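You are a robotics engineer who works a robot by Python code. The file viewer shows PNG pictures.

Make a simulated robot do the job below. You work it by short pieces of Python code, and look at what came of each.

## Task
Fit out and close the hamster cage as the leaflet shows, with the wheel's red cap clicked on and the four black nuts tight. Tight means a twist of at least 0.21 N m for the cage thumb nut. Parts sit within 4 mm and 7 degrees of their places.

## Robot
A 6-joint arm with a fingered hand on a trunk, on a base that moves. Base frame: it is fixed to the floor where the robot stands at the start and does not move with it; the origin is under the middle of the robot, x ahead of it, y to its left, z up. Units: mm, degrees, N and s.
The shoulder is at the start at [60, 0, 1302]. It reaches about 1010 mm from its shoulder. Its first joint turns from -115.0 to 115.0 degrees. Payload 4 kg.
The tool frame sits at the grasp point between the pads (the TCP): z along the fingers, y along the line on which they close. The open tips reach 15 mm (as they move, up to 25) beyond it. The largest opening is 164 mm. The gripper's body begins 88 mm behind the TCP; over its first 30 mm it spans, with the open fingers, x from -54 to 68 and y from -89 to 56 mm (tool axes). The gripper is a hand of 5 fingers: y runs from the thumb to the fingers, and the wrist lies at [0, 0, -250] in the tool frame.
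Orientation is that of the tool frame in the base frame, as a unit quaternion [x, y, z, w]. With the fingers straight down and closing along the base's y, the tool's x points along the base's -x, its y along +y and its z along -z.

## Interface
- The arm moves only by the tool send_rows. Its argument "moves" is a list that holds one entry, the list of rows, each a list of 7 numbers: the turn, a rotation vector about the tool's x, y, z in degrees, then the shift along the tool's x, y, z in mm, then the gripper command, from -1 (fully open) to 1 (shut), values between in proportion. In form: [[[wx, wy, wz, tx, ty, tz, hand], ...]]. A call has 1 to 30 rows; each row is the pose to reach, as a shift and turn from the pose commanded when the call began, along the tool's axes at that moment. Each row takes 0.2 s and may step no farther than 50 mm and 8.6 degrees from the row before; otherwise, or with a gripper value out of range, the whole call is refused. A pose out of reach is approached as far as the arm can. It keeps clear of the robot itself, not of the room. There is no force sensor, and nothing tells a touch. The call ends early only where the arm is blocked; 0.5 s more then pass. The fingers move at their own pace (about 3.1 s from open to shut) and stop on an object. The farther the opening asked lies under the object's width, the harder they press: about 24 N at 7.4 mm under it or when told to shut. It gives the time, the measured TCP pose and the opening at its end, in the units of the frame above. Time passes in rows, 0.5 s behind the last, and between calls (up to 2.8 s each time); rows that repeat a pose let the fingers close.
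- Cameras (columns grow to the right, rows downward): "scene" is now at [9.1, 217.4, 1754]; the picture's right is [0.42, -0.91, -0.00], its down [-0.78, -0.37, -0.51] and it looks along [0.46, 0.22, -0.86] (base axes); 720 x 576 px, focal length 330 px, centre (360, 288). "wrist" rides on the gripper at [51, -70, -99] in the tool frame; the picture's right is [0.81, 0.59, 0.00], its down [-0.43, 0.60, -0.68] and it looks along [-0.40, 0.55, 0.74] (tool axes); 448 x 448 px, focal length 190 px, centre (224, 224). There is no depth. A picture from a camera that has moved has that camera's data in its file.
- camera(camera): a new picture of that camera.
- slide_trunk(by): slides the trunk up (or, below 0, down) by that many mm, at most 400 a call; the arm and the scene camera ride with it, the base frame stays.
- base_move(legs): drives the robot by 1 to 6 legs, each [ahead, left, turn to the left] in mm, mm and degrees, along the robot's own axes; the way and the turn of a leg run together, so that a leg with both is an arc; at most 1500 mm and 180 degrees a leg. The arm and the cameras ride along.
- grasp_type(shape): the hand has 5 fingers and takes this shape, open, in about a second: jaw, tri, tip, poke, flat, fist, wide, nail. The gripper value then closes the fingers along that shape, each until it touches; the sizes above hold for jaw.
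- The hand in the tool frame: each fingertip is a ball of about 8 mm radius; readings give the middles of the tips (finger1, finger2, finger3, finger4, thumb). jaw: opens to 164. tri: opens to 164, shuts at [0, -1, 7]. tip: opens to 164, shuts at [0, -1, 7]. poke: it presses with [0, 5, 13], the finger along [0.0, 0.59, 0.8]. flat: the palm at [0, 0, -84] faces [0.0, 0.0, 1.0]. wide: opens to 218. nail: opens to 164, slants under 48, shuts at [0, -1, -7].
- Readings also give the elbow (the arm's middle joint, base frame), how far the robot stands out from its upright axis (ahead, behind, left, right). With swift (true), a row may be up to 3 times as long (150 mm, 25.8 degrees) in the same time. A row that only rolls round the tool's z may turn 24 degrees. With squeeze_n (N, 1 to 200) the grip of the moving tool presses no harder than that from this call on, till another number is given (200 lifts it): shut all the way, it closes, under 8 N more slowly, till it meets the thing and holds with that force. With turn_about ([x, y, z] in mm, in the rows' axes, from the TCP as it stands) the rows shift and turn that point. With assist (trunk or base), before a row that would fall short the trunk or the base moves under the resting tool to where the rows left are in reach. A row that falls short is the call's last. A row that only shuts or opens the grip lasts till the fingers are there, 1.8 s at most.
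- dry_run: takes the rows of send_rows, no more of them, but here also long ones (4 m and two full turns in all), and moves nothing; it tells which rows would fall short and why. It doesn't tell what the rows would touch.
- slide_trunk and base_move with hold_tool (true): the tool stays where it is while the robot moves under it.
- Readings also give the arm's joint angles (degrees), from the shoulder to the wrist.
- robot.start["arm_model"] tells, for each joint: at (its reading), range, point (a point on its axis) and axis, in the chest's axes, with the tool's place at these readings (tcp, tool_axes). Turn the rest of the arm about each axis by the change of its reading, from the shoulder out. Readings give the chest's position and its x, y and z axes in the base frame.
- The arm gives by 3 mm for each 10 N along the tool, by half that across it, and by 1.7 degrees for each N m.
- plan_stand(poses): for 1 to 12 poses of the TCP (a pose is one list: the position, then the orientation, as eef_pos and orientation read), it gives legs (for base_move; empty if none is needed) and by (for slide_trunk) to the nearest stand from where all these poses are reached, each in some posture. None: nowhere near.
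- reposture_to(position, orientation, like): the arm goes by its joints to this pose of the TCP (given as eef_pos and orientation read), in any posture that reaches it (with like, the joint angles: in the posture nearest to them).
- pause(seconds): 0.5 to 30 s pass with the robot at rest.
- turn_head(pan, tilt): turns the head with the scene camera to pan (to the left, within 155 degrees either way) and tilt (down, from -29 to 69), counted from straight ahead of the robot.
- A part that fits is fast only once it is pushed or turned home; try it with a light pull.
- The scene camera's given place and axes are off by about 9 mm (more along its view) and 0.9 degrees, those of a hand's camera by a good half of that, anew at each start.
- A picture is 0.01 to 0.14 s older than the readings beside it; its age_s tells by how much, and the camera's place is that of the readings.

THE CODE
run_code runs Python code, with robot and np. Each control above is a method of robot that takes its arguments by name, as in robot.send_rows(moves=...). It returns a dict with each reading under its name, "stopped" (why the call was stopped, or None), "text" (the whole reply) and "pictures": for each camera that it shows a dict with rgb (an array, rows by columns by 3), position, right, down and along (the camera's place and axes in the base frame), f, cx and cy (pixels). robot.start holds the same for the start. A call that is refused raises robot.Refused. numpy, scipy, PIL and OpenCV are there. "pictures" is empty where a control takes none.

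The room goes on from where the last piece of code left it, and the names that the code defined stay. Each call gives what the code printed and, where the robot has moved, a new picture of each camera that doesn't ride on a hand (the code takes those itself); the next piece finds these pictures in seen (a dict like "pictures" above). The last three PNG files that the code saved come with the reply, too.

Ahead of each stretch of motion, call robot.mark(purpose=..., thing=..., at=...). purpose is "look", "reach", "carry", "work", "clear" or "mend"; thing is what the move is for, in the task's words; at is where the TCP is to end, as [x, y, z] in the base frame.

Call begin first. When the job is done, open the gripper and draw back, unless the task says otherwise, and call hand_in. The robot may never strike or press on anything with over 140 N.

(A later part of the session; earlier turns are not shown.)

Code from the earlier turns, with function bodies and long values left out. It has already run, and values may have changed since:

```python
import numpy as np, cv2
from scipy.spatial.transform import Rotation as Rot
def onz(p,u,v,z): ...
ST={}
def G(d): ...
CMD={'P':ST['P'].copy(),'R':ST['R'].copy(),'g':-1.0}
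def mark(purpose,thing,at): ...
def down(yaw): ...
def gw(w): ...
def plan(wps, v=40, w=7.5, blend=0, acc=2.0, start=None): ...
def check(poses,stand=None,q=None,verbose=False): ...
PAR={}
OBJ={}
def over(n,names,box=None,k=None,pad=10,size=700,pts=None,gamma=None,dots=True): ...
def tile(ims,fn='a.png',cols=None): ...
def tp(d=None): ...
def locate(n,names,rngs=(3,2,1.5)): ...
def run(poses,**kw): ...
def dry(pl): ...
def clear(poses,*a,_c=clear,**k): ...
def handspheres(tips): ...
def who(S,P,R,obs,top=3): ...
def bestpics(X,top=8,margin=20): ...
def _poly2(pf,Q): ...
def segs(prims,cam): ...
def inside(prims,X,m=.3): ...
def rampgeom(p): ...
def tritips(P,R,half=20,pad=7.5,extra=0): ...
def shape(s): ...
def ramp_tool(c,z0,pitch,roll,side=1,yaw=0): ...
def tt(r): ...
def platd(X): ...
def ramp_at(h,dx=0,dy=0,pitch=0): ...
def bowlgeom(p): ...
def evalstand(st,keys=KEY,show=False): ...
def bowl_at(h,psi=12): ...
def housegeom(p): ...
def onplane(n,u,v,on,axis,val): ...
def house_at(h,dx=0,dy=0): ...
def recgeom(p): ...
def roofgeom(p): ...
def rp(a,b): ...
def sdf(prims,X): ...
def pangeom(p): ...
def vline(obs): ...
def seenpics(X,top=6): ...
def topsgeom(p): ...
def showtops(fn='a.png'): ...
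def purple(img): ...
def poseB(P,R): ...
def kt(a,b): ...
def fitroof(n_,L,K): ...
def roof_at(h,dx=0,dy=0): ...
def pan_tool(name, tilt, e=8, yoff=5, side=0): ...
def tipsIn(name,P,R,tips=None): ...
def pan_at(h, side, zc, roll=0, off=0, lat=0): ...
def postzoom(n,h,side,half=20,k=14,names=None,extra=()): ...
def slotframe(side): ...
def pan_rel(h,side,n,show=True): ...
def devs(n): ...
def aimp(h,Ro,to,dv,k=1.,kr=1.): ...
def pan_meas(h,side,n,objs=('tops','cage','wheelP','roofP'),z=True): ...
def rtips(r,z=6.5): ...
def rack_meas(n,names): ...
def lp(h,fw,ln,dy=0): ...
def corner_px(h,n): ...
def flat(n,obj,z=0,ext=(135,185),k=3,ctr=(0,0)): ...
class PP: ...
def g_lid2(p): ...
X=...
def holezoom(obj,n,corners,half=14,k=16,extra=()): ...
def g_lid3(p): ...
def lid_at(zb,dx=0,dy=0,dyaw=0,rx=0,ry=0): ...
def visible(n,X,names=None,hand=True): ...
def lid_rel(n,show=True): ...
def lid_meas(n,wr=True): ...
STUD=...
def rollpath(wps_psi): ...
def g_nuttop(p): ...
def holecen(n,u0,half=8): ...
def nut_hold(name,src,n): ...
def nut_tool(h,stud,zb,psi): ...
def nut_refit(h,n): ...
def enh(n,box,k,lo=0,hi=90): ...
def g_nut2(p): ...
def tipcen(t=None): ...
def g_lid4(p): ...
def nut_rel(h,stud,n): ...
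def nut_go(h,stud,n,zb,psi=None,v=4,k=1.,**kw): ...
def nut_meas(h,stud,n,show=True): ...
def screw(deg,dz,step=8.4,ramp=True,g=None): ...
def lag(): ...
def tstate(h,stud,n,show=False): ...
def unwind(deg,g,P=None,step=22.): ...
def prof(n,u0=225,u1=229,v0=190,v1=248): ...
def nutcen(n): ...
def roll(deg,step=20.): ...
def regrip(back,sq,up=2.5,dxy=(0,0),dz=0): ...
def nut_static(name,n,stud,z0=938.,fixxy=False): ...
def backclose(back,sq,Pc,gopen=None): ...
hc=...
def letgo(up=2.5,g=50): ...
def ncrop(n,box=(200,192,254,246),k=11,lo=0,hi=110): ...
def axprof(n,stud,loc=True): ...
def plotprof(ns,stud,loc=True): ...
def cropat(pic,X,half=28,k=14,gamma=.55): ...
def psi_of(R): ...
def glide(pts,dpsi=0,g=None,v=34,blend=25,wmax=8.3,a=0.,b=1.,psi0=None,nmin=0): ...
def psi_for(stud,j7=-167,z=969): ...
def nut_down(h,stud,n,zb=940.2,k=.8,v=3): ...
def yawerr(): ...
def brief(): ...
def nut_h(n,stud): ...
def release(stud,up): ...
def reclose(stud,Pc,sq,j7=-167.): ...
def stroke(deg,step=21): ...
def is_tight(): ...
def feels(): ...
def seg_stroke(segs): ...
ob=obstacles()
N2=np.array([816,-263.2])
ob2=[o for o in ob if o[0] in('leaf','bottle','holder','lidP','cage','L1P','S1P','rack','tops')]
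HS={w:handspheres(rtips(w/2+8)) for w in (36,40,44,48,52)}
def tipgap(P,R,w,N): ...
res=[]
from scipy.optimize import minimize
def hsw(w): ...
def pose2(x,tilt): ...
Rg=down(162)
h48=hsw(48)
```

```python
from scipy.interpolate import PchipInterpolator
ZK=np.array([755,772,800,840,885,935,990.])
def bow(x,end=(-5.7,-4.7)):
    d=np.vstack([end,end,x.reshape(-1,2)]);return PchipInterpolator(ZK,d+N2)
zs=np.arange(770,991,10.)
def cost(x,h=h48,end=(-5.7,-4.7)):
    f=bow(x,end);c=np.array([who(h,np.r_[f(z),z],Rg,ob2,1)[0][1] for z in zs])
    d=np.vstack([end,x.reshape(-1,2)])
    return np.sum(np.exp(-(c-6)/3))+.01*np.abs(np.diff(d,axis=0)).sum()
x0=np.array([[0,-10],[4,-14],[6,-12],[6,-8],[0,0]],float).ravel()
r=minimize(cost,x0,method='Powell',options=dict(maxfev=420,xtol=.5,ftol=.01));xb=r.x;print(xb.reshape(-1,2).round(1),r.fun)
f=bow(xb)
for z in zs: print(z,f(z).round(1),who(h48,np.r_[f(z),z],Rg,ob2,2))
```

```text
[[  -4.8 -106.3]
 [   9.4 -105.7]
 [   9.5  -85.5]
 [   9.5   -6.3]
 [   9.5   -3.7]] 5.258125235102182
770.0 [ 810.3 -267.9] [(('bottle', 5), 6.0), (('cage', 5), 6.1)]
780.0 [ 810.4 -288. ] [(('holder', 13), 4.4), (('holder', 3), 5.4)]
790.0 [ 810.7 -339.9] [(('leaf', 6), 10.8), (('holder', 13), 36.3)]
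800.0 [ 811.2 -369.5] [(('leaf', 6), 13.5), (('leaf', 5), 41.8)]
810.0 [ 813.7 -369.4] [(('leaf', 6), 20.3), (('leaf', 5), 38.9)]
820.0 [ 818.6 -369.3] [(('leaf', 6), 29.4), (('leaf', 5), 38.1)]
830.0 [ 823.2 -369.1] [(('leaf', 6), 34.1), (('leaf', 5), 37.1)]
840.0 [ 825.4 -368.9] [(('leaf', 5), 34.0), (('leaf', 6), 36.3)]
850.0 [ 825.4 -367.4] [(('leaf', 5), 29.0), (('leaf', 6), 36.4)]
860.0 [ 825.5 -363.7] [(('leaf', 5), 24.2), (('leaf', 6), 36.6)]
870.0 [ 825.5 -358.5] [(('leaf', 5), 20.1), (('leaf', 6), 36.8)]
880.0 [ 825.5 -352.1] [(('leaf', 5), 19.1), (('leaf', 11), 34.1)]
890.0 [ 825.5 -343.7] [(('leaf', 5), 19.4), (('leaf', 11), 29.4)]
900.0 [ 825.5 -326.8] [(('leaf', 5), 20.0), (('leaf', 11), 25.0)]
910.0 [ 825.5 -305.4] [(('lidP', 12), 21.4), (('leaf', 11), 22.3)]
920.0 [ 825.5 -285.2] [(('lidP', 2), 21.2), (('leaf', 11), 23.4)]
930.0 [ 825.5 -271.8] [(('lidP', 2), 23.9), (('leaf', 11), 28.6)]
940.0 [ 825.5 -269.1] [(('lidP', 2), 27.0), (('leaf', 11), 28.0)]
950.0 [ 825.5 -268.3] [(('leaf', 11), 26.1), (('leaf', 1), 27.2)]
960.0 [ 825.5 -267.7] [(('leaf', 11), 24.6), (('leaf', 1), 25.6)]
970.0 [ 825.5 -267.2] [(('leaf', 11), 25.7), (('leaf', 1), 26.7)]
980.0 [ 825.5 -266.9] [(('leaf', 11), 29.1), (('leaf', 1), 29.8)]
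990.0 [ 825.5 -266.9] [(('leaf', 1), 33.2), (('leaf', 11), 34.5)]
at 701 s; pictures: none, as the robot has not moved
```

```python
gx=np.arange(-6,15,2.);gy=np.arange(-16.7,1,2.)
def dp_path(h,R,end,zs,N=N2):
    C=np.array([[[who(h,np.array([N[0]+x,N[1]+y,z]),R,ob2,1)[0][1] for y in gy] for x in gx] for z in zs])
    cst=np.exp(-(C-6)/2.5);V=np.full(C.shape,1e9);bp={}
    i0,j0=np.argmin(abs(gx-end[0])),np.argmin(abs(gy-end[1]));V[0,i0,j0]=0
    for k in range(1,len(zs)):
        for i in range(len(gx)):
            for j in range(len(gy)):
                for a in range(max(0,i-2),min(len(gx),i+3)):
                    for b in range(max(0,j-2),min(len(gy),j+3)):
                        v=V[k-1,a,b]+cst[k,i,j]+.03*((a-i)**2+(b-j)**2)
                        if v<V[k,i,j]: V[k,i,j]=v;bp[k,i,j]=(a,b)
    i,j=np.unravel_index(np.argmin(V[-1]),V[-1].shape);out=[]
    for k in range(len(zs)-1,-1,-1):
        out.append((zs[k],gx[i],round(gy[j],1),C[k,i,j]))
        if k: i,j=bp[k,i,j]
    return out
zs=np.arange(770,981,10.)
D=dp_path(h48,Rg,(-6,-4.7),zs)
for d in D: print(np.round(d,1),who(h48,np.array([N2[0]+d[1],N2[1]+d[2],d[0]]),Rg,ob2,2))
```

```text
[980.   10.  -16.7  20.5] [(('leaf', 11), 20.5), (('leaf', 1), 20.8)]
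[970.   10.  -16.7  16.2] [(('leaf', 11), 16.2), (('leaf', 1), 17.2)]
[960.   10.  -16.7  15.3] [(('leaf', 11), 15.3), (('leaf', 1), 16.3)]
[950.   10.  -16.7  17.7] [(('leaf', 11), 17.7), (('leaf', 1), 19.1)]
[940.   10.  -16.7  20.7] [(('leaf', 11), 20.7), (('leaf', 1), 23.2)]
[930.   10.  -16.7  23.6] [(('leaf', 11), 23.6), (('lidP', 2), 24.2)]
[920.   10.  -16.7  21.8] [(('lidP', 2), 21.8), (('lidP', 12), 25.1)]
[910.   10.  -16.7  19.1] [(('lidP', 12), 19.1), (('lidP', 2), 19.3)]
[900.   10.  -16.7  15.8] [(('lidP', 12), 15.8), (('lidP', 2), 16.8)]
[890.    8.  -16.7  13.5] [(('lidP', 12), 13.5), (('lidP', 2), 14.5)]
[880.    6.  -16.7  12.9] [(('bottle', 3), 12.9), (('lidP', 12), 13.4)]
[870.    2.  -16.7  10.2] [(('bottle', 3), 10.2), (('lidP', 12), 11.3)]
[860.   -2.  -16.7   9.3] [(('lidP', 12), 9.3), (('cage', 12), 10.0)]
[850.   -2.  -16.7   7.5] [(('bottle', 3), 7.5), (('lidP', 5), 8.3)]
[840.   -4.  -16.7   4.9] [(('lidP', 5), 4.9), (('bottle', 13), 6.4)]
[830.   -4.  -16.7   4.1] [(('bottle', 13), 4.1), (('lidP', 5), 4.9)]
[820.   -4.  -16.7   4.1] [(('bottle', 13), 4.1), (('lidP', 5), 4.9)]
[810.   -4.  -16.7   4.1] [(('bottle', 13), 4.1), (('lidP', 5), 4.9)]
[800.   -6.  -16.7   5.7] [(('lidP', 5), 5.7), (('cage', 12), 6.0)]
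[790.   -6.  -12.7   6.1] [(('cage', 12), 6.1), (('bottle', 13), 6.5)]
[780.   -6.   -8.7   5.4] [(('holder', 13), 5.4), (('cage', 12), 6.1)]
[770.   -6.   -4.7   5.8] [(('cage', 5), 5.8), (('cage', 12), 6.2)]
at 701 s; pictures: none, as the robot has not moved
```

```python
ob3=[o for o in ob if o[0] in('leaf','bottle','holder','lidP','cage')]
gx=np.arange(-8,7,2.);gy=np.arange(-36.7,-4,4.);gp=np.array([162,165,168,171]);zs=np.arange(770,901,10.)
Rs=[down(p) for p in gp]
C=np.array([[[[who(h48,np.array([N2[0]+x,N2[1]+y,z]),R,ob3,1)[0][1] for R in Rs] for y in gy] for x in gx] for z in zs])
import itertools
cst=np.exp(-(C-6)/2.5);V=np.full(C.shape,1e9);bp={};V[0,1,len(gy)-1,0]=0
for k in range(1,len(zs)):
    for i,j,l in itertools.product(range(len(gx)),range(len(gy)),range(4)):
        for a in range(max(0,i-1),min(len(gx),i+2)):
            for b in range(max(0,j-2),min(len(gy),j+3)):
                for c in range(max(0,l-1),min(4,l+2)):
                    v=V[k-1,a,b,c]+cst[k,i,j,l]+.02*((a-i)**2+(b-j)**2+(c-l)**2)
                    if v<V[k,i,j,l]: V[k,i,j,l]=v;bp[k,i,j,l]=(a,b,c)
i,j,l=np.unravel_index(np.argmin(V[-1]),V[-1].shape);D=[]
for k in range(len(zs)-1,-1,-1):
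    D.append((zs[k],gx[i],round(gy[j],1),gp[l],C[k,i,j,l]));print(np.round(D[-1],1),who(h48,np.array([N2[0]+gx[i],N2[1]+gy[j],zs[k]]),Rs[l],ob3,2))
    if k: i,j,l=bp[k,i,j,l]
```

```text
[900.    6.  -36.7 162.   13. ] [(('lidP', 12), 13.0), (('lidP', 2), 14.0)]
[890.    6.  -36.7 162.   12.6] [(('lidP', 12), 12.6), (('lidP', 2), 13.6)]
[880.    6.  -36.7 162.   14.9] [(('lidP', 12), 14.9), (('lidP', 2), 16.4)]
[870.    4.  -36.7 162.   15.9] [(('lidP', 12), 15.9), (('bottle', 3), 16.7)]
[860.    2.  -36.7 165.   15.2] [(('bottle', 3), 15.2), (('cage', 12), 15.9)]
[850.    0.  -36.7 168.   13.8] [(('cage', 12), 13.8), (('bottle', 3), 14.5)]
[840.   -2.  -36.7 171.   12.7] [(('cage', 12), 12.7), (('cage', 2), 13.7)]
[830.   -2.  -36.7 171.   12.4] [(('bottle', 13), 12.4), (('cage', 12), 12.7)]
[820.   -2.  -36.7 171.   12.4] [(('bottle', 13), 12.4), (('cage', 12), 12.7)]
[810.   -2.  -36.7 171.   12.4] [(('bottle', 13), 12.4), (('cage', 12), 12.7)]
[800.   -2.  -28.7 168.    7.3] [(('cage', 12), 7.3), (('bottle', 13), 8.1)]
[790.   -4.  -20.7 165.    5.4] [(('cage', 12), 5.4), (('cage', 2), 6.4)]
[780.   -4.  -12.7 165.    5.5] [(('cage', 12), 5.5), (('holder', 13), 5.5)]
[770.   -6.   -4.7 162.    5.8] [(('cage', 5), 5.8), (('cage', 12), 6.2)]
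at 701 s; pictures: none, as the robot has not moved
```

```python
def hp(wps,v=36,blend=1.2,**k): return plan([(np.array(w[:3],float),down(w[3]),gw(w[4]))+tuple(w[5:]) for w in wps],v=v,blend=blend,**k)
P0=CMD['P']
pl=hp([(P0[0],P0[1],1005,310,50),(690,-110,1010,310,48),(828,-275,1000,310,48),(827,-294,905,310,48,.8),(815,-298,845,314,48,.6),(814,-298,812,314,48,.5)],v=40,blend=1.2)
print(np.array([p[0] for p in pl]).round(0).tolist())
check(pl);ok=dry(pl[:30]);c=clear(pl[2:],None,rtips(32),())
```

```text
[[533.0, 79.0, 962.0], [535.0, 76.0, 986.0], [550.0, 58.0, 1001.0], [572.0, 32.0, 1006.0], [596.0, 3.0, 1007.0], [621.0, -27.0, 1008.0], [646.0, -56.0, 1009.0], [670.0, -86.0, 1009.0], [695.0, -115.0, 1009.0], [719.0, -145.0, 1008.0], [744.0, -174.0, 1006.0], [768.0, -204.0, 1004.0], [793.0, -233.0, 1003.0], [813.0, -259.0, 996.0], [825.0, -276.0, 979.0], [827.0, -285.0, 952.0], [827.0, -290.0, 923.0], [824.0, -294.0, 897.0], [821.0, -296.0, 873.0], [817.0, -297.0, 851.0], [815.0, -298.0, 830.0], [814.0, -298.0, 817.0], [814.0, -298.0, 812.0]]
23 rows; max err 0.0 qmin [-28.7  12.7  75.8  -0.1  22.4  25.7] qmax [ 20.2  66.2 139.1   0.1  50.   79. ] max step 6.95692669799098 end [20.2 66.2 75.8 -0.1 38.1 25.7]
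dry: ['every row is in reach']
clear: lidP/kth 9.5@15.5, lidP/th 10.5@15.5, bottle/k1 10.5@18, cage/kth 11.1@20, bottle/f1 11.5@18, cage/th 12.1@20, leaf/k4 13.9@12.5, leaf/f4 14.9@12.5, lidP/cam 17.3@18.5, lidP/palm 18.7@20, holder/f1 18.7@20, leaf/palm 20.2@16, tops/kth 23.6@15.5, cage/cam 23.9@20
at 701 s; pictures: scene
```

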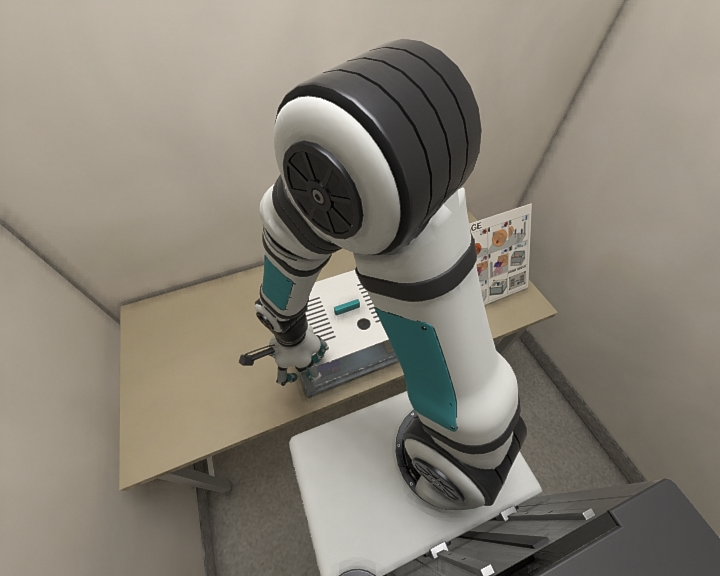

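```python
pl=hp([(P0[0],P0[1],1005,310,50),(690,-105,1010,310,48),(834,-262,1002,310,48),(833,-290,925,310,48,.7)],v=40,blend=1.2)
check(pl);ok=dry(pl[:30]);c=clear(pl[2:],None,rtips(32),())
assert ok and c>14
mark('reach','third black nut',pl[-1][0]);n=run(pl)
locate(n,['lidP','cage'],rngs=(3,2,1.5))
tile([over('w%d'%n,['nut2','nut3','bottle','holder','lidP','cage','leaf'],(0,0,448,448),3,gamma=.7)],'a.png')
```

```text
18 rows; max err 0.0 qmin [-28.7  12.7  78.1  -0.1  22.4  31. ] qmax [ 18.9  54.8 139.1   0.1  50.6  79. ] max step 7.335026830269172 end [18.9 54.8 78.1 -0.1 47.2 31. ]
dry: ['every row is in reach']
clear: leaf/k4 21.9@12.5, leaf/f4 22.9@12.5
pic 250 t 705.9 stopped None P [ 833.9 -289.8  926. ] err [0.9 0.2 1. ] rot err [-0.1  0.   0.2] w 48.4 q [18.6 53.9  0.  79.2 -0.2 46.8 31.2] chest [ 178.2  -85.4 1248.4]
w250 dp [ 0.2 -0.9  0.5  0.   0.   0. ] sd [0.3 0.2 0.4] {'lidP': (63, 0.08), 'cage': (73, 0.86)} tool [ 834.1 -290.7  926.5]
a.png [(1344, 1344)]
at 706 s; pictures: scene, a.png
```

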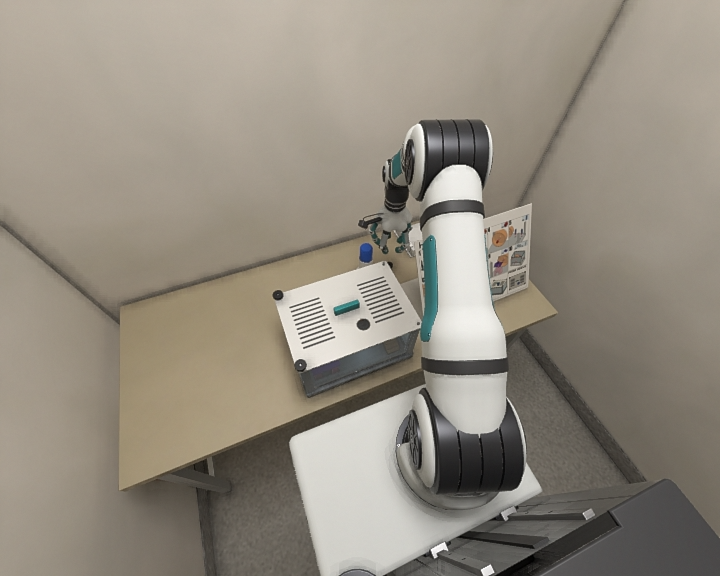

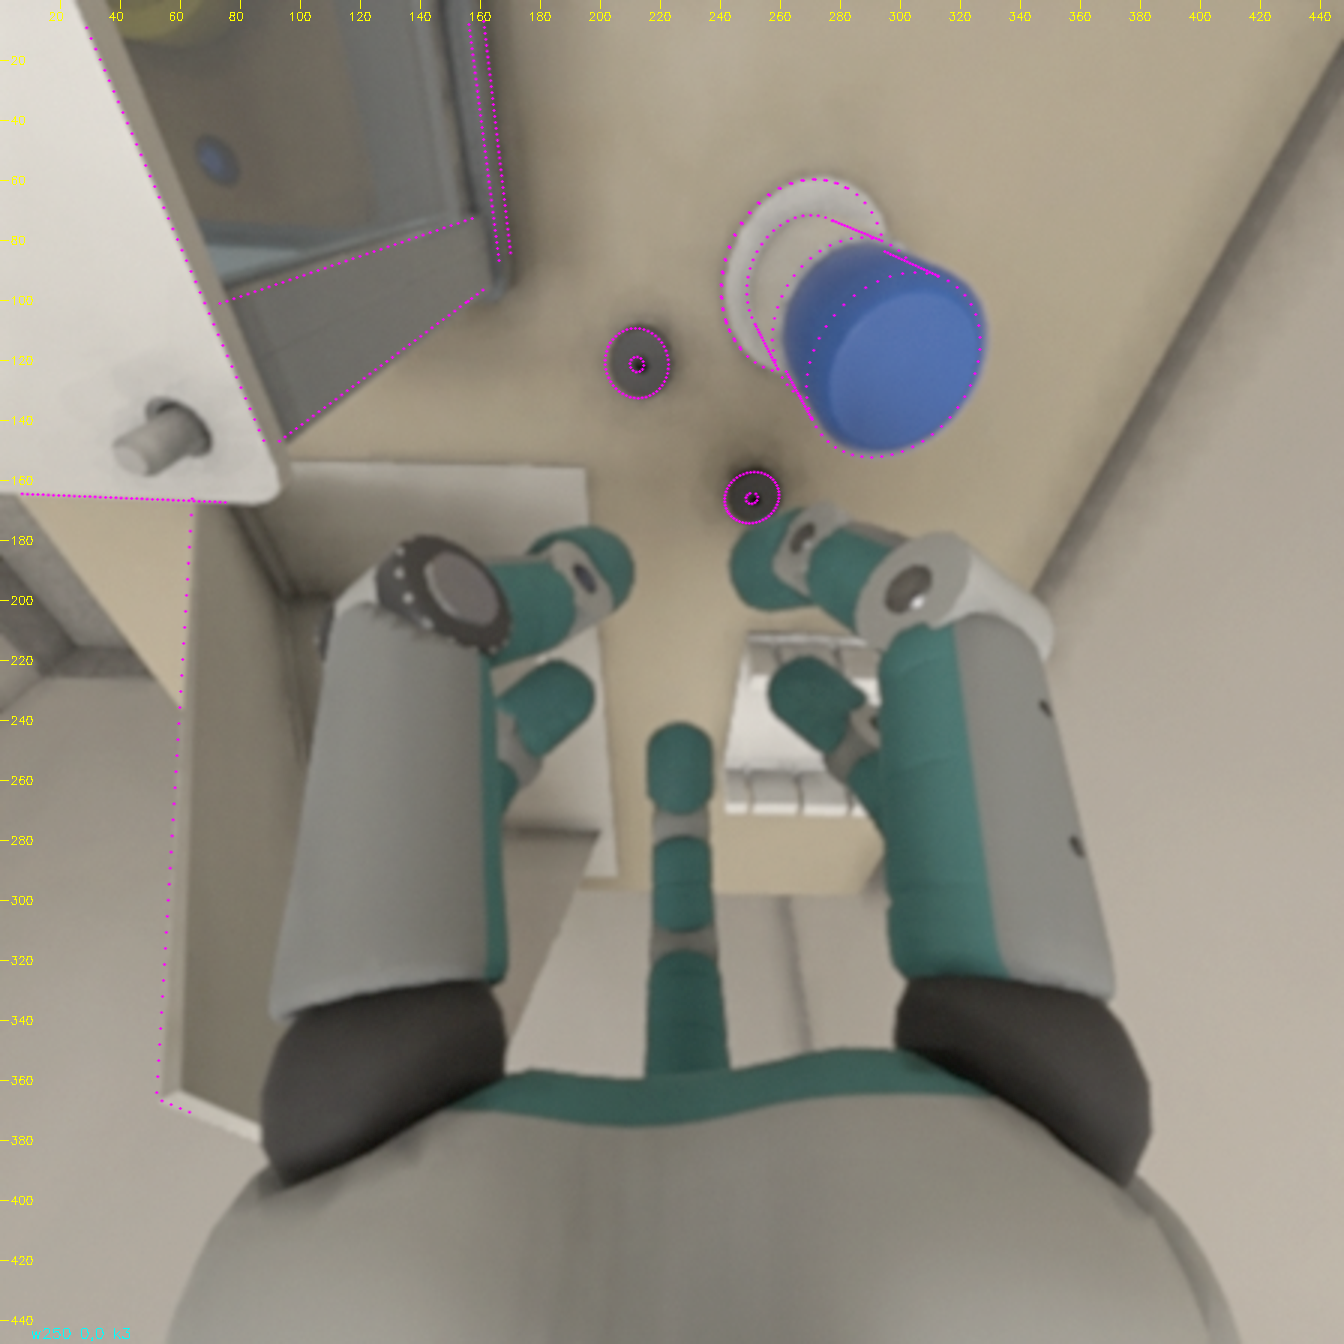

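```python
pl=hp([(828,-297,890,310,48),(816,-299,848,314,48),(814,-298,808,314,48)],v=16,blend=1.2)
check(pl);ok=dry(pl[:30]);c=clear(pl,None,rtips(32),())
assert ok and c>9
mark('reach','third black nut',[810.3,-268,755]);n=run(pl)
locate(n,['holder','cage','nut2','nut3'],rngs=(3,2,1.5))
Pa,Ra=tp('w%d'%n);print(who(handspheres(ST['tips']),Pa,Ra,ob3,5))
tile([over('w%d'%n,['nut2','nut3','bottle','holder','lidP','cage'],(0,0,448,448),3,gamma=.7)],'a.png')
```

```text
10 rows; max err 0.0 qmin [18.9 54.6 76.4 -0.1 37.4 25.9] qmax [20.1 66.3 78.9 -0.1 46.5 31.1] max step 1.7735589700774028 end [20.1 66.3 76.4 -0.1 37.4 25.9]
dry: ['every row is in reach']
clear: bottle/k1 10.0@6.5, bottle/f1 11.0@6.5, cage/kth 11.1@9, cage/th 12.1@9, lidP/kth 13.6@2.5, lidP/th 14.6@2.5, holder/f1 17.4@9, lidP/cam 17.6@7, lidP/palm 18.7@9, holder/k1 22.1@9, leaf/palm 22.2@4, leaf/wrist 23.7@9, cage/cam 23.9@9, S1P/kth 24.3@9
pic 251 t 708.2 stopped None P [ 812.4 -298.2  808.8] err [-1.6 -0.2  0.8] rot err [-0.3 -0.1  0.1] w 48.4 q [19.9 65.5  0.  77.4 -0.4 36.8 26.1] chest [ 178.3  -85.5 1248.4]
w251 dp [-0.3 -0.2  0.7 -0.   0.1 -0.1] sd [0.1 0.  0.1] {'holder': (140, 0.4), 'cage': (98, 0.21), 'nut2': (28, 0.69), 'nut3': (4, 0.2)} tool [ 812.1 -298.5  809.5]
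[(('cage', 14), 10.2), (('cage', 4), 11.2), (('bottle', 10), 12.9), (('bottle', 0), 13.9), (('lidP', 5), 17.3)]
a.png [(1344, 1344)]
at 708 s; pictures: scene, a.png
```

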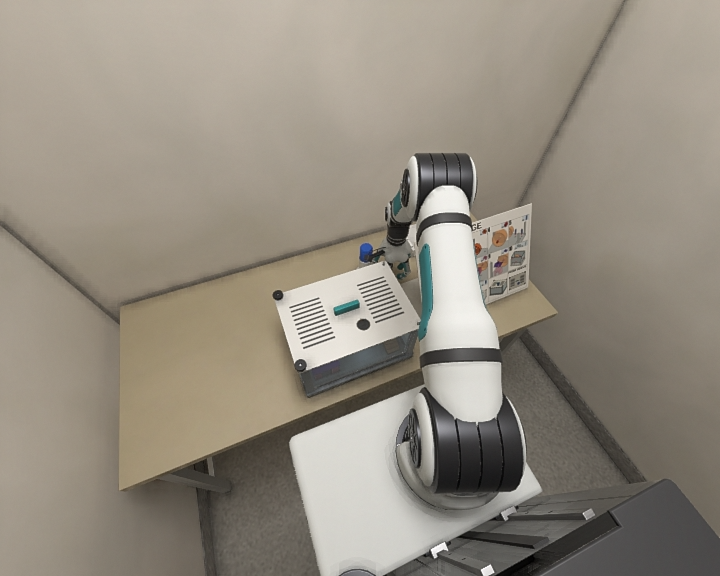

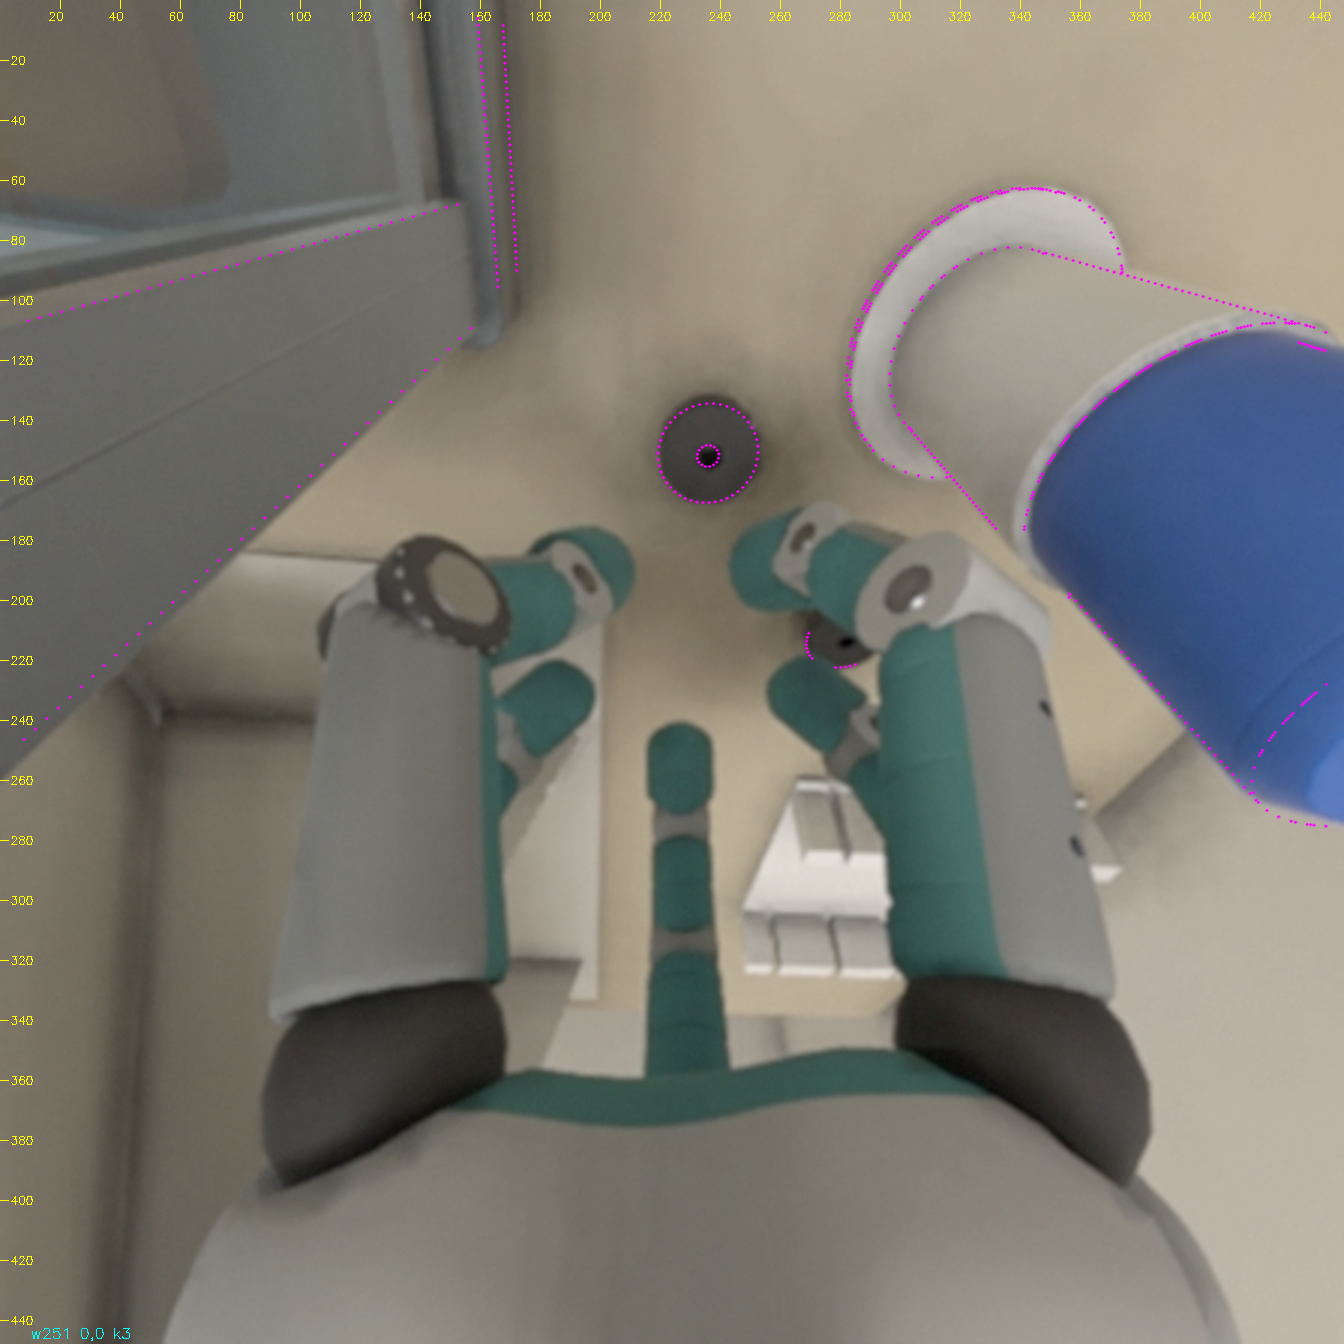

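```python
tg=[(814,-292,800,312,47),(812.3,-284,790,309.5,46),(811.5,-276,781,308,46),(810.3,-268,772,306,48)]
c=clear(hp(tg,v=8),None,rtips(31.5),('nut2',))
pl=hp([(w[0]+1.2,w[1]+.5,w[2]-1)+w[3:] for w in tg],v=8);check(pl);assert dry(pl)
n=run(pl)
locate(n,['holder','cage','nut2'],rngs=(3,2,1.5))
Pa,Ra=tp('w%d'%n);print(who(handspheres(ST['tips']),Pa,Ra,ob3,5))
t=(Ra@ST['tips'].T).T+Pa;print('tip gaps',(np.hypot(t[:,0]-N2[0],t[:,1]-N2[1])-21.8).round(1))
tile([over('w%d'%n,['nut2','bottle','holder','cage'],(0,0,448,448),3,gamma=.7)],'a.png')
```

```text
clear: holder/k1 5.0@4, cage/kth 5.4@2.5, holder/f1 6.0@4, bottle/palm 6.0@7, cage/palm 6.1@7, cage/th 6.4@2.5, bottle/k1 6.9@3.5, bottle/f1 7.9@3.5, L1P/kth 11.2@5, L1P/th 12.2@5, lidP/wrist 14.8@7, lidP/palm 15.3@2, L1P/palm 17.3@7, table/f1 17.4@7
9 rows; max err 0.0 qmin [17.4 66.4 76.1 -0.1 34.  26.3] qmax [20.  69.8 76.3 -0.1 37.3 36.5] max step 1.6850030590809055 end [17.4 69.8 76.3 -0.1 34.  36.5]
dry: ['every row is in reach']
pic 252 t 710.3 stopped None P [ 812.  -268.1  771.5] err [ 0.5 -0.6  0.5] rot err [-0.1 -0.   0.2] w 48.1 q [17.3 69.4  0.  76.6 -0.1 33.9 36.4] chest [ 178.3  -85.3 1248.4]
w252 dp [-1.6 -0.5  1.3  0.  -0.1 -0.1] sd [0.1 0.1 0.1] {'holder': (114, 0.28), 'cage': (116, 0.47), 'nut2': (6, 0.44)} tool [ 810.4 -268.6  772.7]
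[(('cage', 5), 6.1), (('holder', 10), 6.2), (('bottle', 5), 6.4), (('cage', 14), 6.5), (('holder', 0), 7.2)]
tip gaps [ 2.6  7.8 15.4 16.7  9.8]
a.png [(1344, 1344)]
at 710 s; pictures: scene, a.png
```

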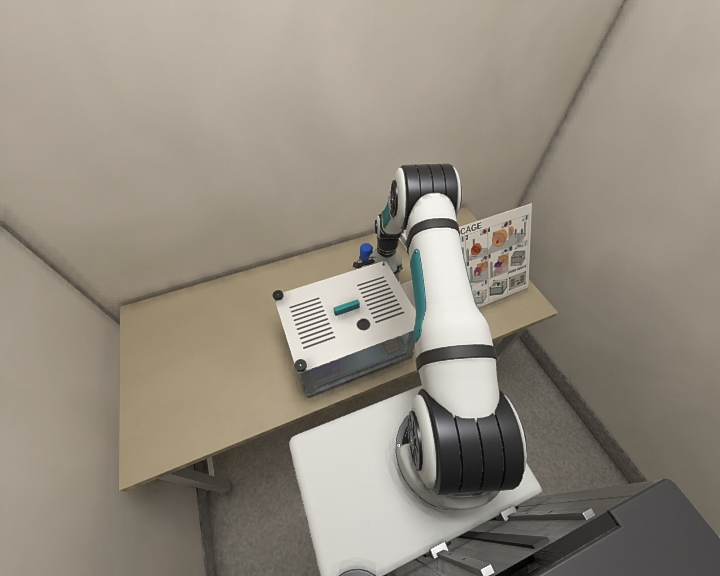

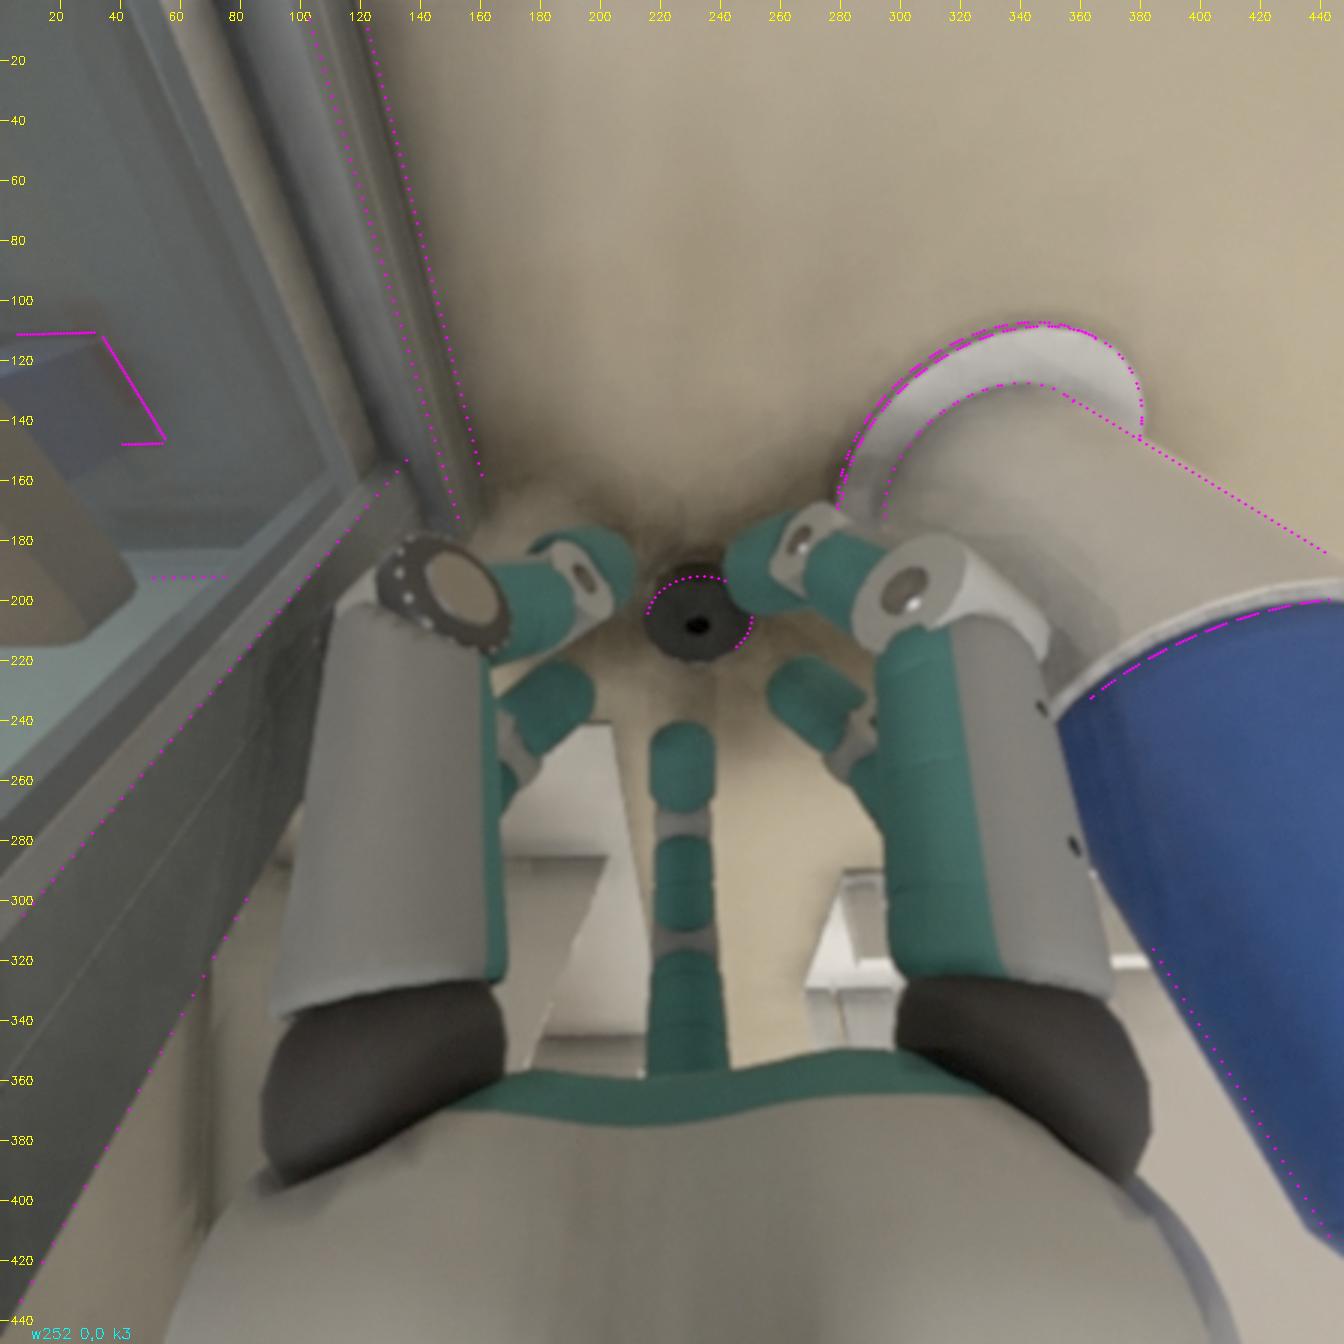

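```python
P1=CMD['P']+[.8,.9,0];P1[2]=753.6;R0=CMD['R']
pl=plan([(P1+[0,0,12],R0,gw(48)),(P1,R0,gw(48))],v=6,acc=1.2)
pl+=[(P1,R0,gw(42)),(P1,R0,gw(36))]
n=run(pl,squeeze_n=5)
locate(n,['holder','cage'],rngs=(3,2,1.5));print(tipcen(),ST['tips'].round(1))
tile([over('w%d'%n,['nut2','holder','cage'],(130,130,330,330),5,gamma=.6)],'a.png')
```

```text
pic 253 t 713.4 stopped None P [ 812.4 -265.8  754.1] err [0.1 0.8 0.5] rot err [ 0.  -0.   0.3] w 36.0 q [17.1 72.   0.  74.6  0.  33.4 36.4] chest [ 177.9  -85.1 1248.4]
w253 dp [-1.4 -0.5 -0.3 -0.1 -0.1 -0.2] sd [0.1 0.1 0.1] {'holder': (98, 0.31), 'cage': (142, 0.27)} tool [ 811.  -266.3  753.8]
(array([ 0.2, -0.3]), np.float64(21.26055556232842)) [[ 20.3  -7.7   4. ]
 [ 11.6  16.9   4.2]
 [-12.2  17.9   4.4]
 [-19.4  -6.6   4. ]
 [ -0.1 -21.9   5.1]]
a.png [(1000, 1000)]
at 713 s; pictures: scene, a.png
```

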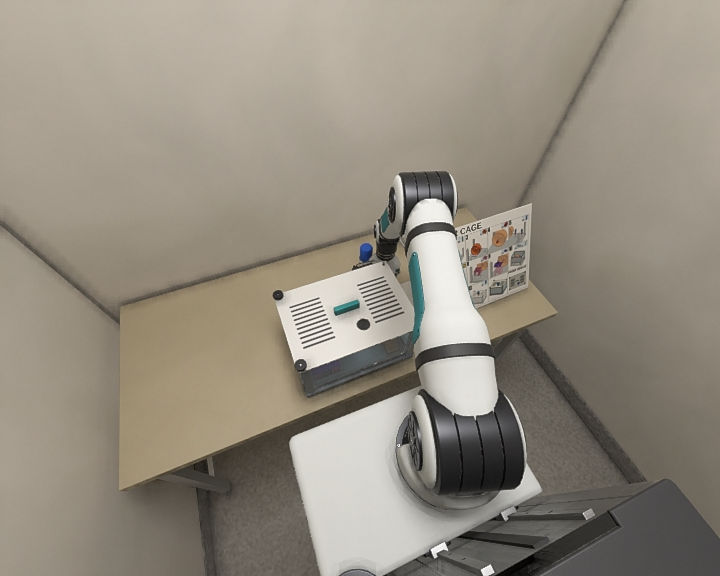

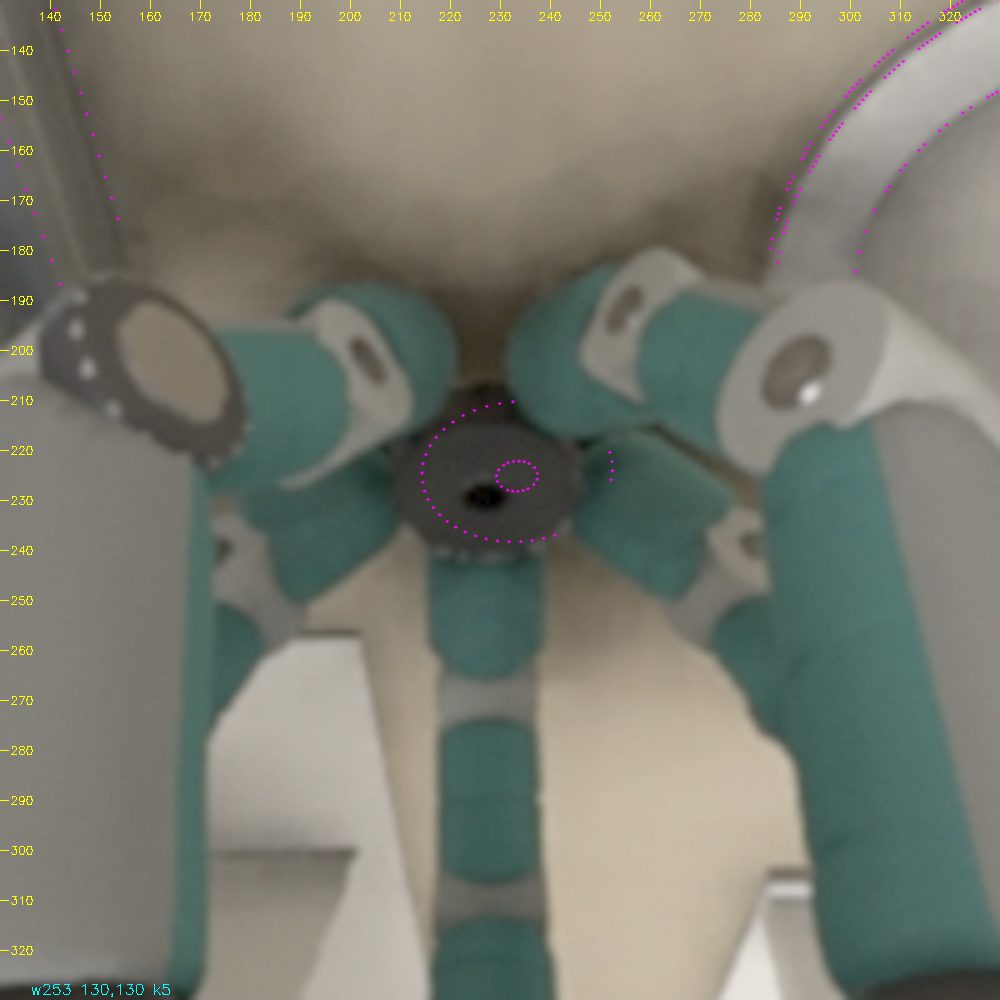

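```python
n=run([(P1,R0,gw(27)),(P1,R0,gw(18))],squeeze_n=5);print(tipcen(),ST['tips'][:,2])
locate(n,['holder','cage'],rngs=(3,2,1.5))
Pa,Ra=tp('w%d'%n)
hc=holecen(n);print('hole',hc);X=onz(n,hc[0],hc[1],754.17);print(X)
PAR['nut2.x'],PAR['nut2.y']=X[0],X[1];OBJ['nut2'].pics=[n,n]
nut_hold('hn2','nut2',n)
tile([over('w%d'%n,['hn2'],(160,160,290,290),7,gamma=.6)],'a.png')
```

```text
pic 254 t 714.4 stopped None P [ 812.6 -265.7  754.4] err [0.3 0.9 0.8] rot err [ 0.  -0.   0.3] w 32.4 q [17.1 72.   0.  74.5  0.  33.5 36.4] chest [ 177.8  -85.  1248.4]
(array([ 0. , -0.5]), np.float64(20.530794490570962)) [4.9 5.4 4.8 4.7 5.4]
w254 dp [-1.4 -0.5 -0.2 -0.1 -0.1 -0.1] sd [0.1 0.1 0.1] {'holder': (102, 0.3), 'cage': (143, 0.24)} tool [ 811.2 -266.2  754.2]
Traceback (most recent call last):
  File "code398", line 4, in <module>
    hc=holecen(n);print('hole',hc);X=onz(n,hc[0],hc[1],754.17);print(X)
TypeError: holecen() missing 1 required positional argument: 'u0'
at 714 s; pictures: scene
```

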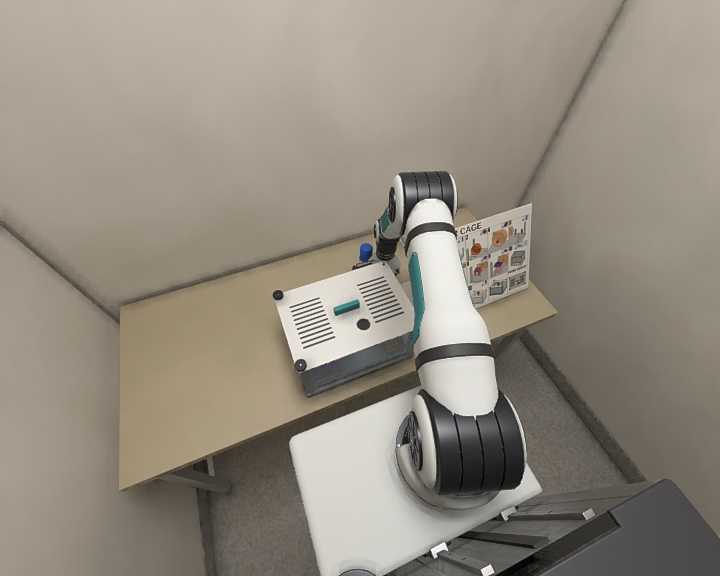

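```python
PAR['nut2.x'],PAR['nut2.y']=Pa[0],Pa[1]
nut_hold('hn2','nut2',n);nut_refit('hn2',n)
tile([over('w%d'%n,['hn2'],(160,160,290,290),7,gamma=.6)],'a.png')
S=STUD['FR'];J1=-np.degrees(np.arctan2(S[1]+85,S[0]-236));ps=167-J1;print(J1,ps)
Ph,Rh=nut_tool('hn2','FR',956,ps)
off=np.array([1.2,0,0])
tg=[(810.5,-267.5,762,306,18,.18),(811.5,-276,780,308,18,.25),(812.3,-284,790,309.5,18,.25),(814,-297,808,314,18,.35),(816,-299,848,314,18,.6),(830,-295,895,312,18,.8),(832,-278,960,320,18),(800,-215,1005,5,18),(680,-205,1005,75,18),(Ph[0],Ph[1],995,ps-10,18),(Ph[0],Ph[1],Ph[2],ps,18,.5)]
pl=hp(tg,v=32,blend=1.2,w=8.2)
print(len(pl),np.array([np.r_[p[0],psi_of(p[1])] for p in pl]).round(0).tolist())
check(pl);c=clear(pl[3:],None,ST['tips'],('nut2',))
```

```text
hn2 {'x': '0.23+-0.42', 'y': '-1.42+-0.35', 'z': '14.13+-0.25', 'h': np.float64(14.07), 'r': np.float64(13.82)}
hn2     {'w254': (6, 0.45)}
hn2 world origin [ 810.6 -264.9  740.1] axis [-0.  0.  1.] tilt from vertical 0.0 | in tool [ 0.2 -1.4 14.1] axis [ 0.  0. -1.] tilt 0.1
tips circle [ 0.  -0.5] 20.530794490570962
hole px [226.8 228.3] in tool [np.float64(-0.07), np.float64(0.22), np.float64(14.13)]
a.png [(910, 910)]
26.192726649058017 140.80727335094198
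39 [[812.0, -267.0, 755.0, 306.0], [811.0, -267.0, 759.0, 306.0], [811.0, -269.0, 765.0, 306.0], [811.0, -272.0, 772.0, 307.0], [811.0, -276.0, 779.0, 308.0], [812.0, -280.0, 786.0, 309.0], [813.0, -286.0, 793.0, 310.0], [813.0, -292.0, 802.0, 312.0], [814.0, -296.0, 814.0, 314.0], [815.0, -298.0, 831.0, 314.0], [818.0, -298.0, 851.0, 314.0], [823.0, -297.0, 874.0, 313.0], [828.0, -292.0, 900.0, 314.0], [831.0, -286.0, 928.0, 316.0], [830.0, -277.0, 951.0, 321.0], [826.0, -267.0, 967.0, 328.0], [821.0, -256.0, 976.0, 336.0], [815.0, -245.0, 984.0, 344.0], [810.0, -234.0, 992.0, 352.0], [803.0, -223.0, 999.0, 360.0], [794.0, -217.0, 1003.0, 8.0], [782.0, -213.0, 1005.0, 16.0], [768.0, -212.0, 1005.0, 24.0], [754.0, -211.0, 1005.0, 32.0], [741.0, -210.0, 1005.0, 40.0], [727.0, -209.0, 1005.0, 48.0], [713.0, -208.0, 1005.0, 56.0], [699.0, -207.0, 1005.0, 64.0], [685.0, -206.0, 1005.0, 72.0], [667.0, -208.0, 1004.0, 80.0], [648.0, -212.0, 1003.0, 88.0], [627.0, -216.0, 1001.0, 96.0], [607.0, -220.0, 1000.0, 104.0], [586.0, -224.0, 998.0, 112.0], [566.0, -228.0, 997.0, 120.0], [549.0, -231.0, 993.0, 127.0], [539.0, -233.0, 985.0, 135.0], [538.0, -234.0, 974.0, 139.0], [538.0, -234.0, 970.0, 141.0]]
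39 rows; max err 0.0 qmin [  13.1   13.8   74.3   -0.1   23.5 -166.9] qmax [ 26.1  72.1 139.8  -0.   48.6  36.6] max step 9.802921788199683 end [  26.1   16.8  139.7   -0.1   23.5 -166.9]
clear: bottle/palm 7.3@0, cage/palm 8.2@0, holder/k1 8.2@0.5, cage/kth 9.2@2, holder/f1 9.2@0.5, bottle/k1 10.1@0.5, cage/th 10.2@2, bottle/f1 11.1@0.5, lidP/palm 14.4@3.5, L1P/kth 15.3@0, L1P/th 16.3@0, lidP/kth 16.8@8.5, lidP/wrist 17.7@0, lidP/th 17.8@8.5
at 714 s; pictures: a.png
```

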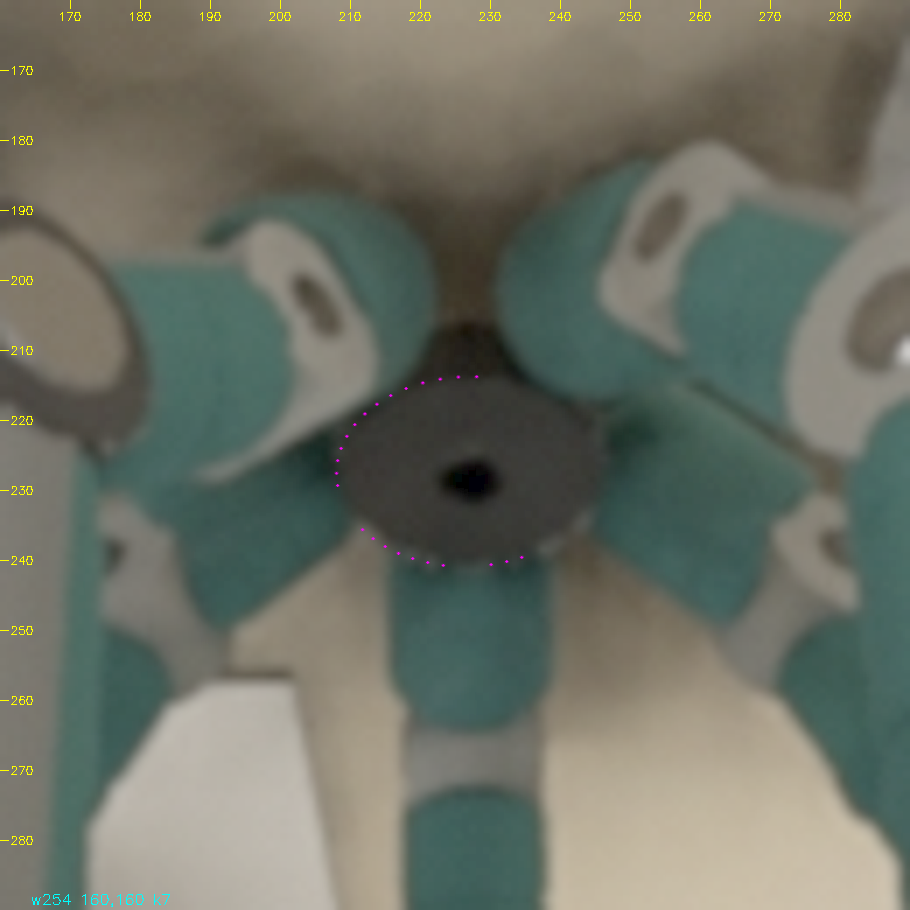

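```python
Ph,Rh=nut_tool('hn2','FR',956,ps)
tg1=[(811.8,-267.5,762,306,18,.18),(812.7,-276,780,308,18,.25),(813.5,-284,790,309.5,18,.25),(815,-297,808,314,18,.35),(817,-299,848,314,18,.6),(831,-295,895,312,18,.8),(832,-278,960,320,18),(815,-240,1000,350,18)]
pl1=hp(tg1,v=32,blend=1.2,w=8.2)
check(pl1);assert dry(pl1);c=clear(pl1[3:],None,ST['tips'],('nut2',));assert c>6
mark('carry','third black nut',Ph);n=run(pl1);print(tipcen(),ST['w']);nut_refit('hn2',n)
assert tipcen()[1]>19
pl=glide([(770,-208,1005),(Ph[0],Ph[1],1000),tuple(Ph)+(.5,)],ps+360-350,None,v=30,blend=2,a=0,b=.97)
check(pl);assert dry(pl);c=clear(pl,None,ST['tips'],('nut2',));assert c>12
n=run(pl)
r=nut_meas('hn2','FR',n,False)
tile([over('w%d'%n,['hn2','lidP'],(150,130,300,280),6,gamma=.6)],'a.png')
```

```text
20 rows; max err 0.0 qmin [14.8 42.4 74.3 -0.1 33.6 -4.9] qmax [20.  72.2 88.2 -0.  49.5 36.6] max step 7.124260211288108 end [14.8 42.4 88.2 -0.  49.5 -4.9]
dry: ['every row is in reach']
clear: bottle/palm 6.1@0, holder/k1 6.9@0, holder/f1 7.9@0, bottle/k1 8.9@0.5, cage/palm 9.3@0, bottle/f1 9.9@0.5, cage/kth 10.4@2, cage/th 11.4@2, lidP/palm 15.4@4, L1P/kth 16.5@0, L1P/th 17.5@0, lidP/kth 17.8@8.5, table/f2 18.6@0, table/th 18.6@0
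pic 255 t 718.7 stopped None P [ 814.7 -239.8 1001.4] err [-0.3  0.2  1.4] rot err [-0.2 -0.1 -0.1] w 18.4 q [14.6 41.7  0.  88.9 -0.3 49.2 -4.7] chest [ 177.9  -85.  1248.4]
(array([-0.4, -0.5]), np.float64(16.398188441815165)) 18.4
hole px [226.4 233.7] in tool [np.float64(-3.63), np.float64(4.59), np.float64(14.08)]
Traceback (most recent call last):
  File "code400", line 6, in <module>
    assert tipcen()[1]>19
           ^^^^^^^^^^^^^^
AssertionError
at 719 s; pictures: scene
```

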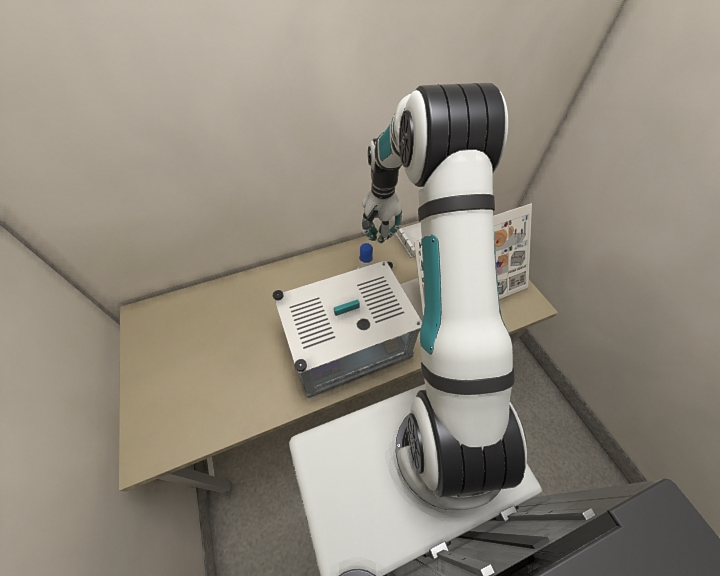

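```python
print(ST['tips'].round(1))
tile([over('w%d'%n,[],(0,0,448,448),2,gamma=.7,dots=False),over('w%d'%n,[],(170,170,282,282),8,gamma=.6,dots=False)],'a.png',2)
```

```text
[[ 15.3  -4.9   6.1]
 [  9.7  12.9   7.4]
 [ -9.1  12.7   6.2]
 [-16.6  -5.2   5.9]
 [ -0.1 -16.7   7.4]]
a.png [(896, 896), (896, 896)]
at 719 s; pictures: a.png
```

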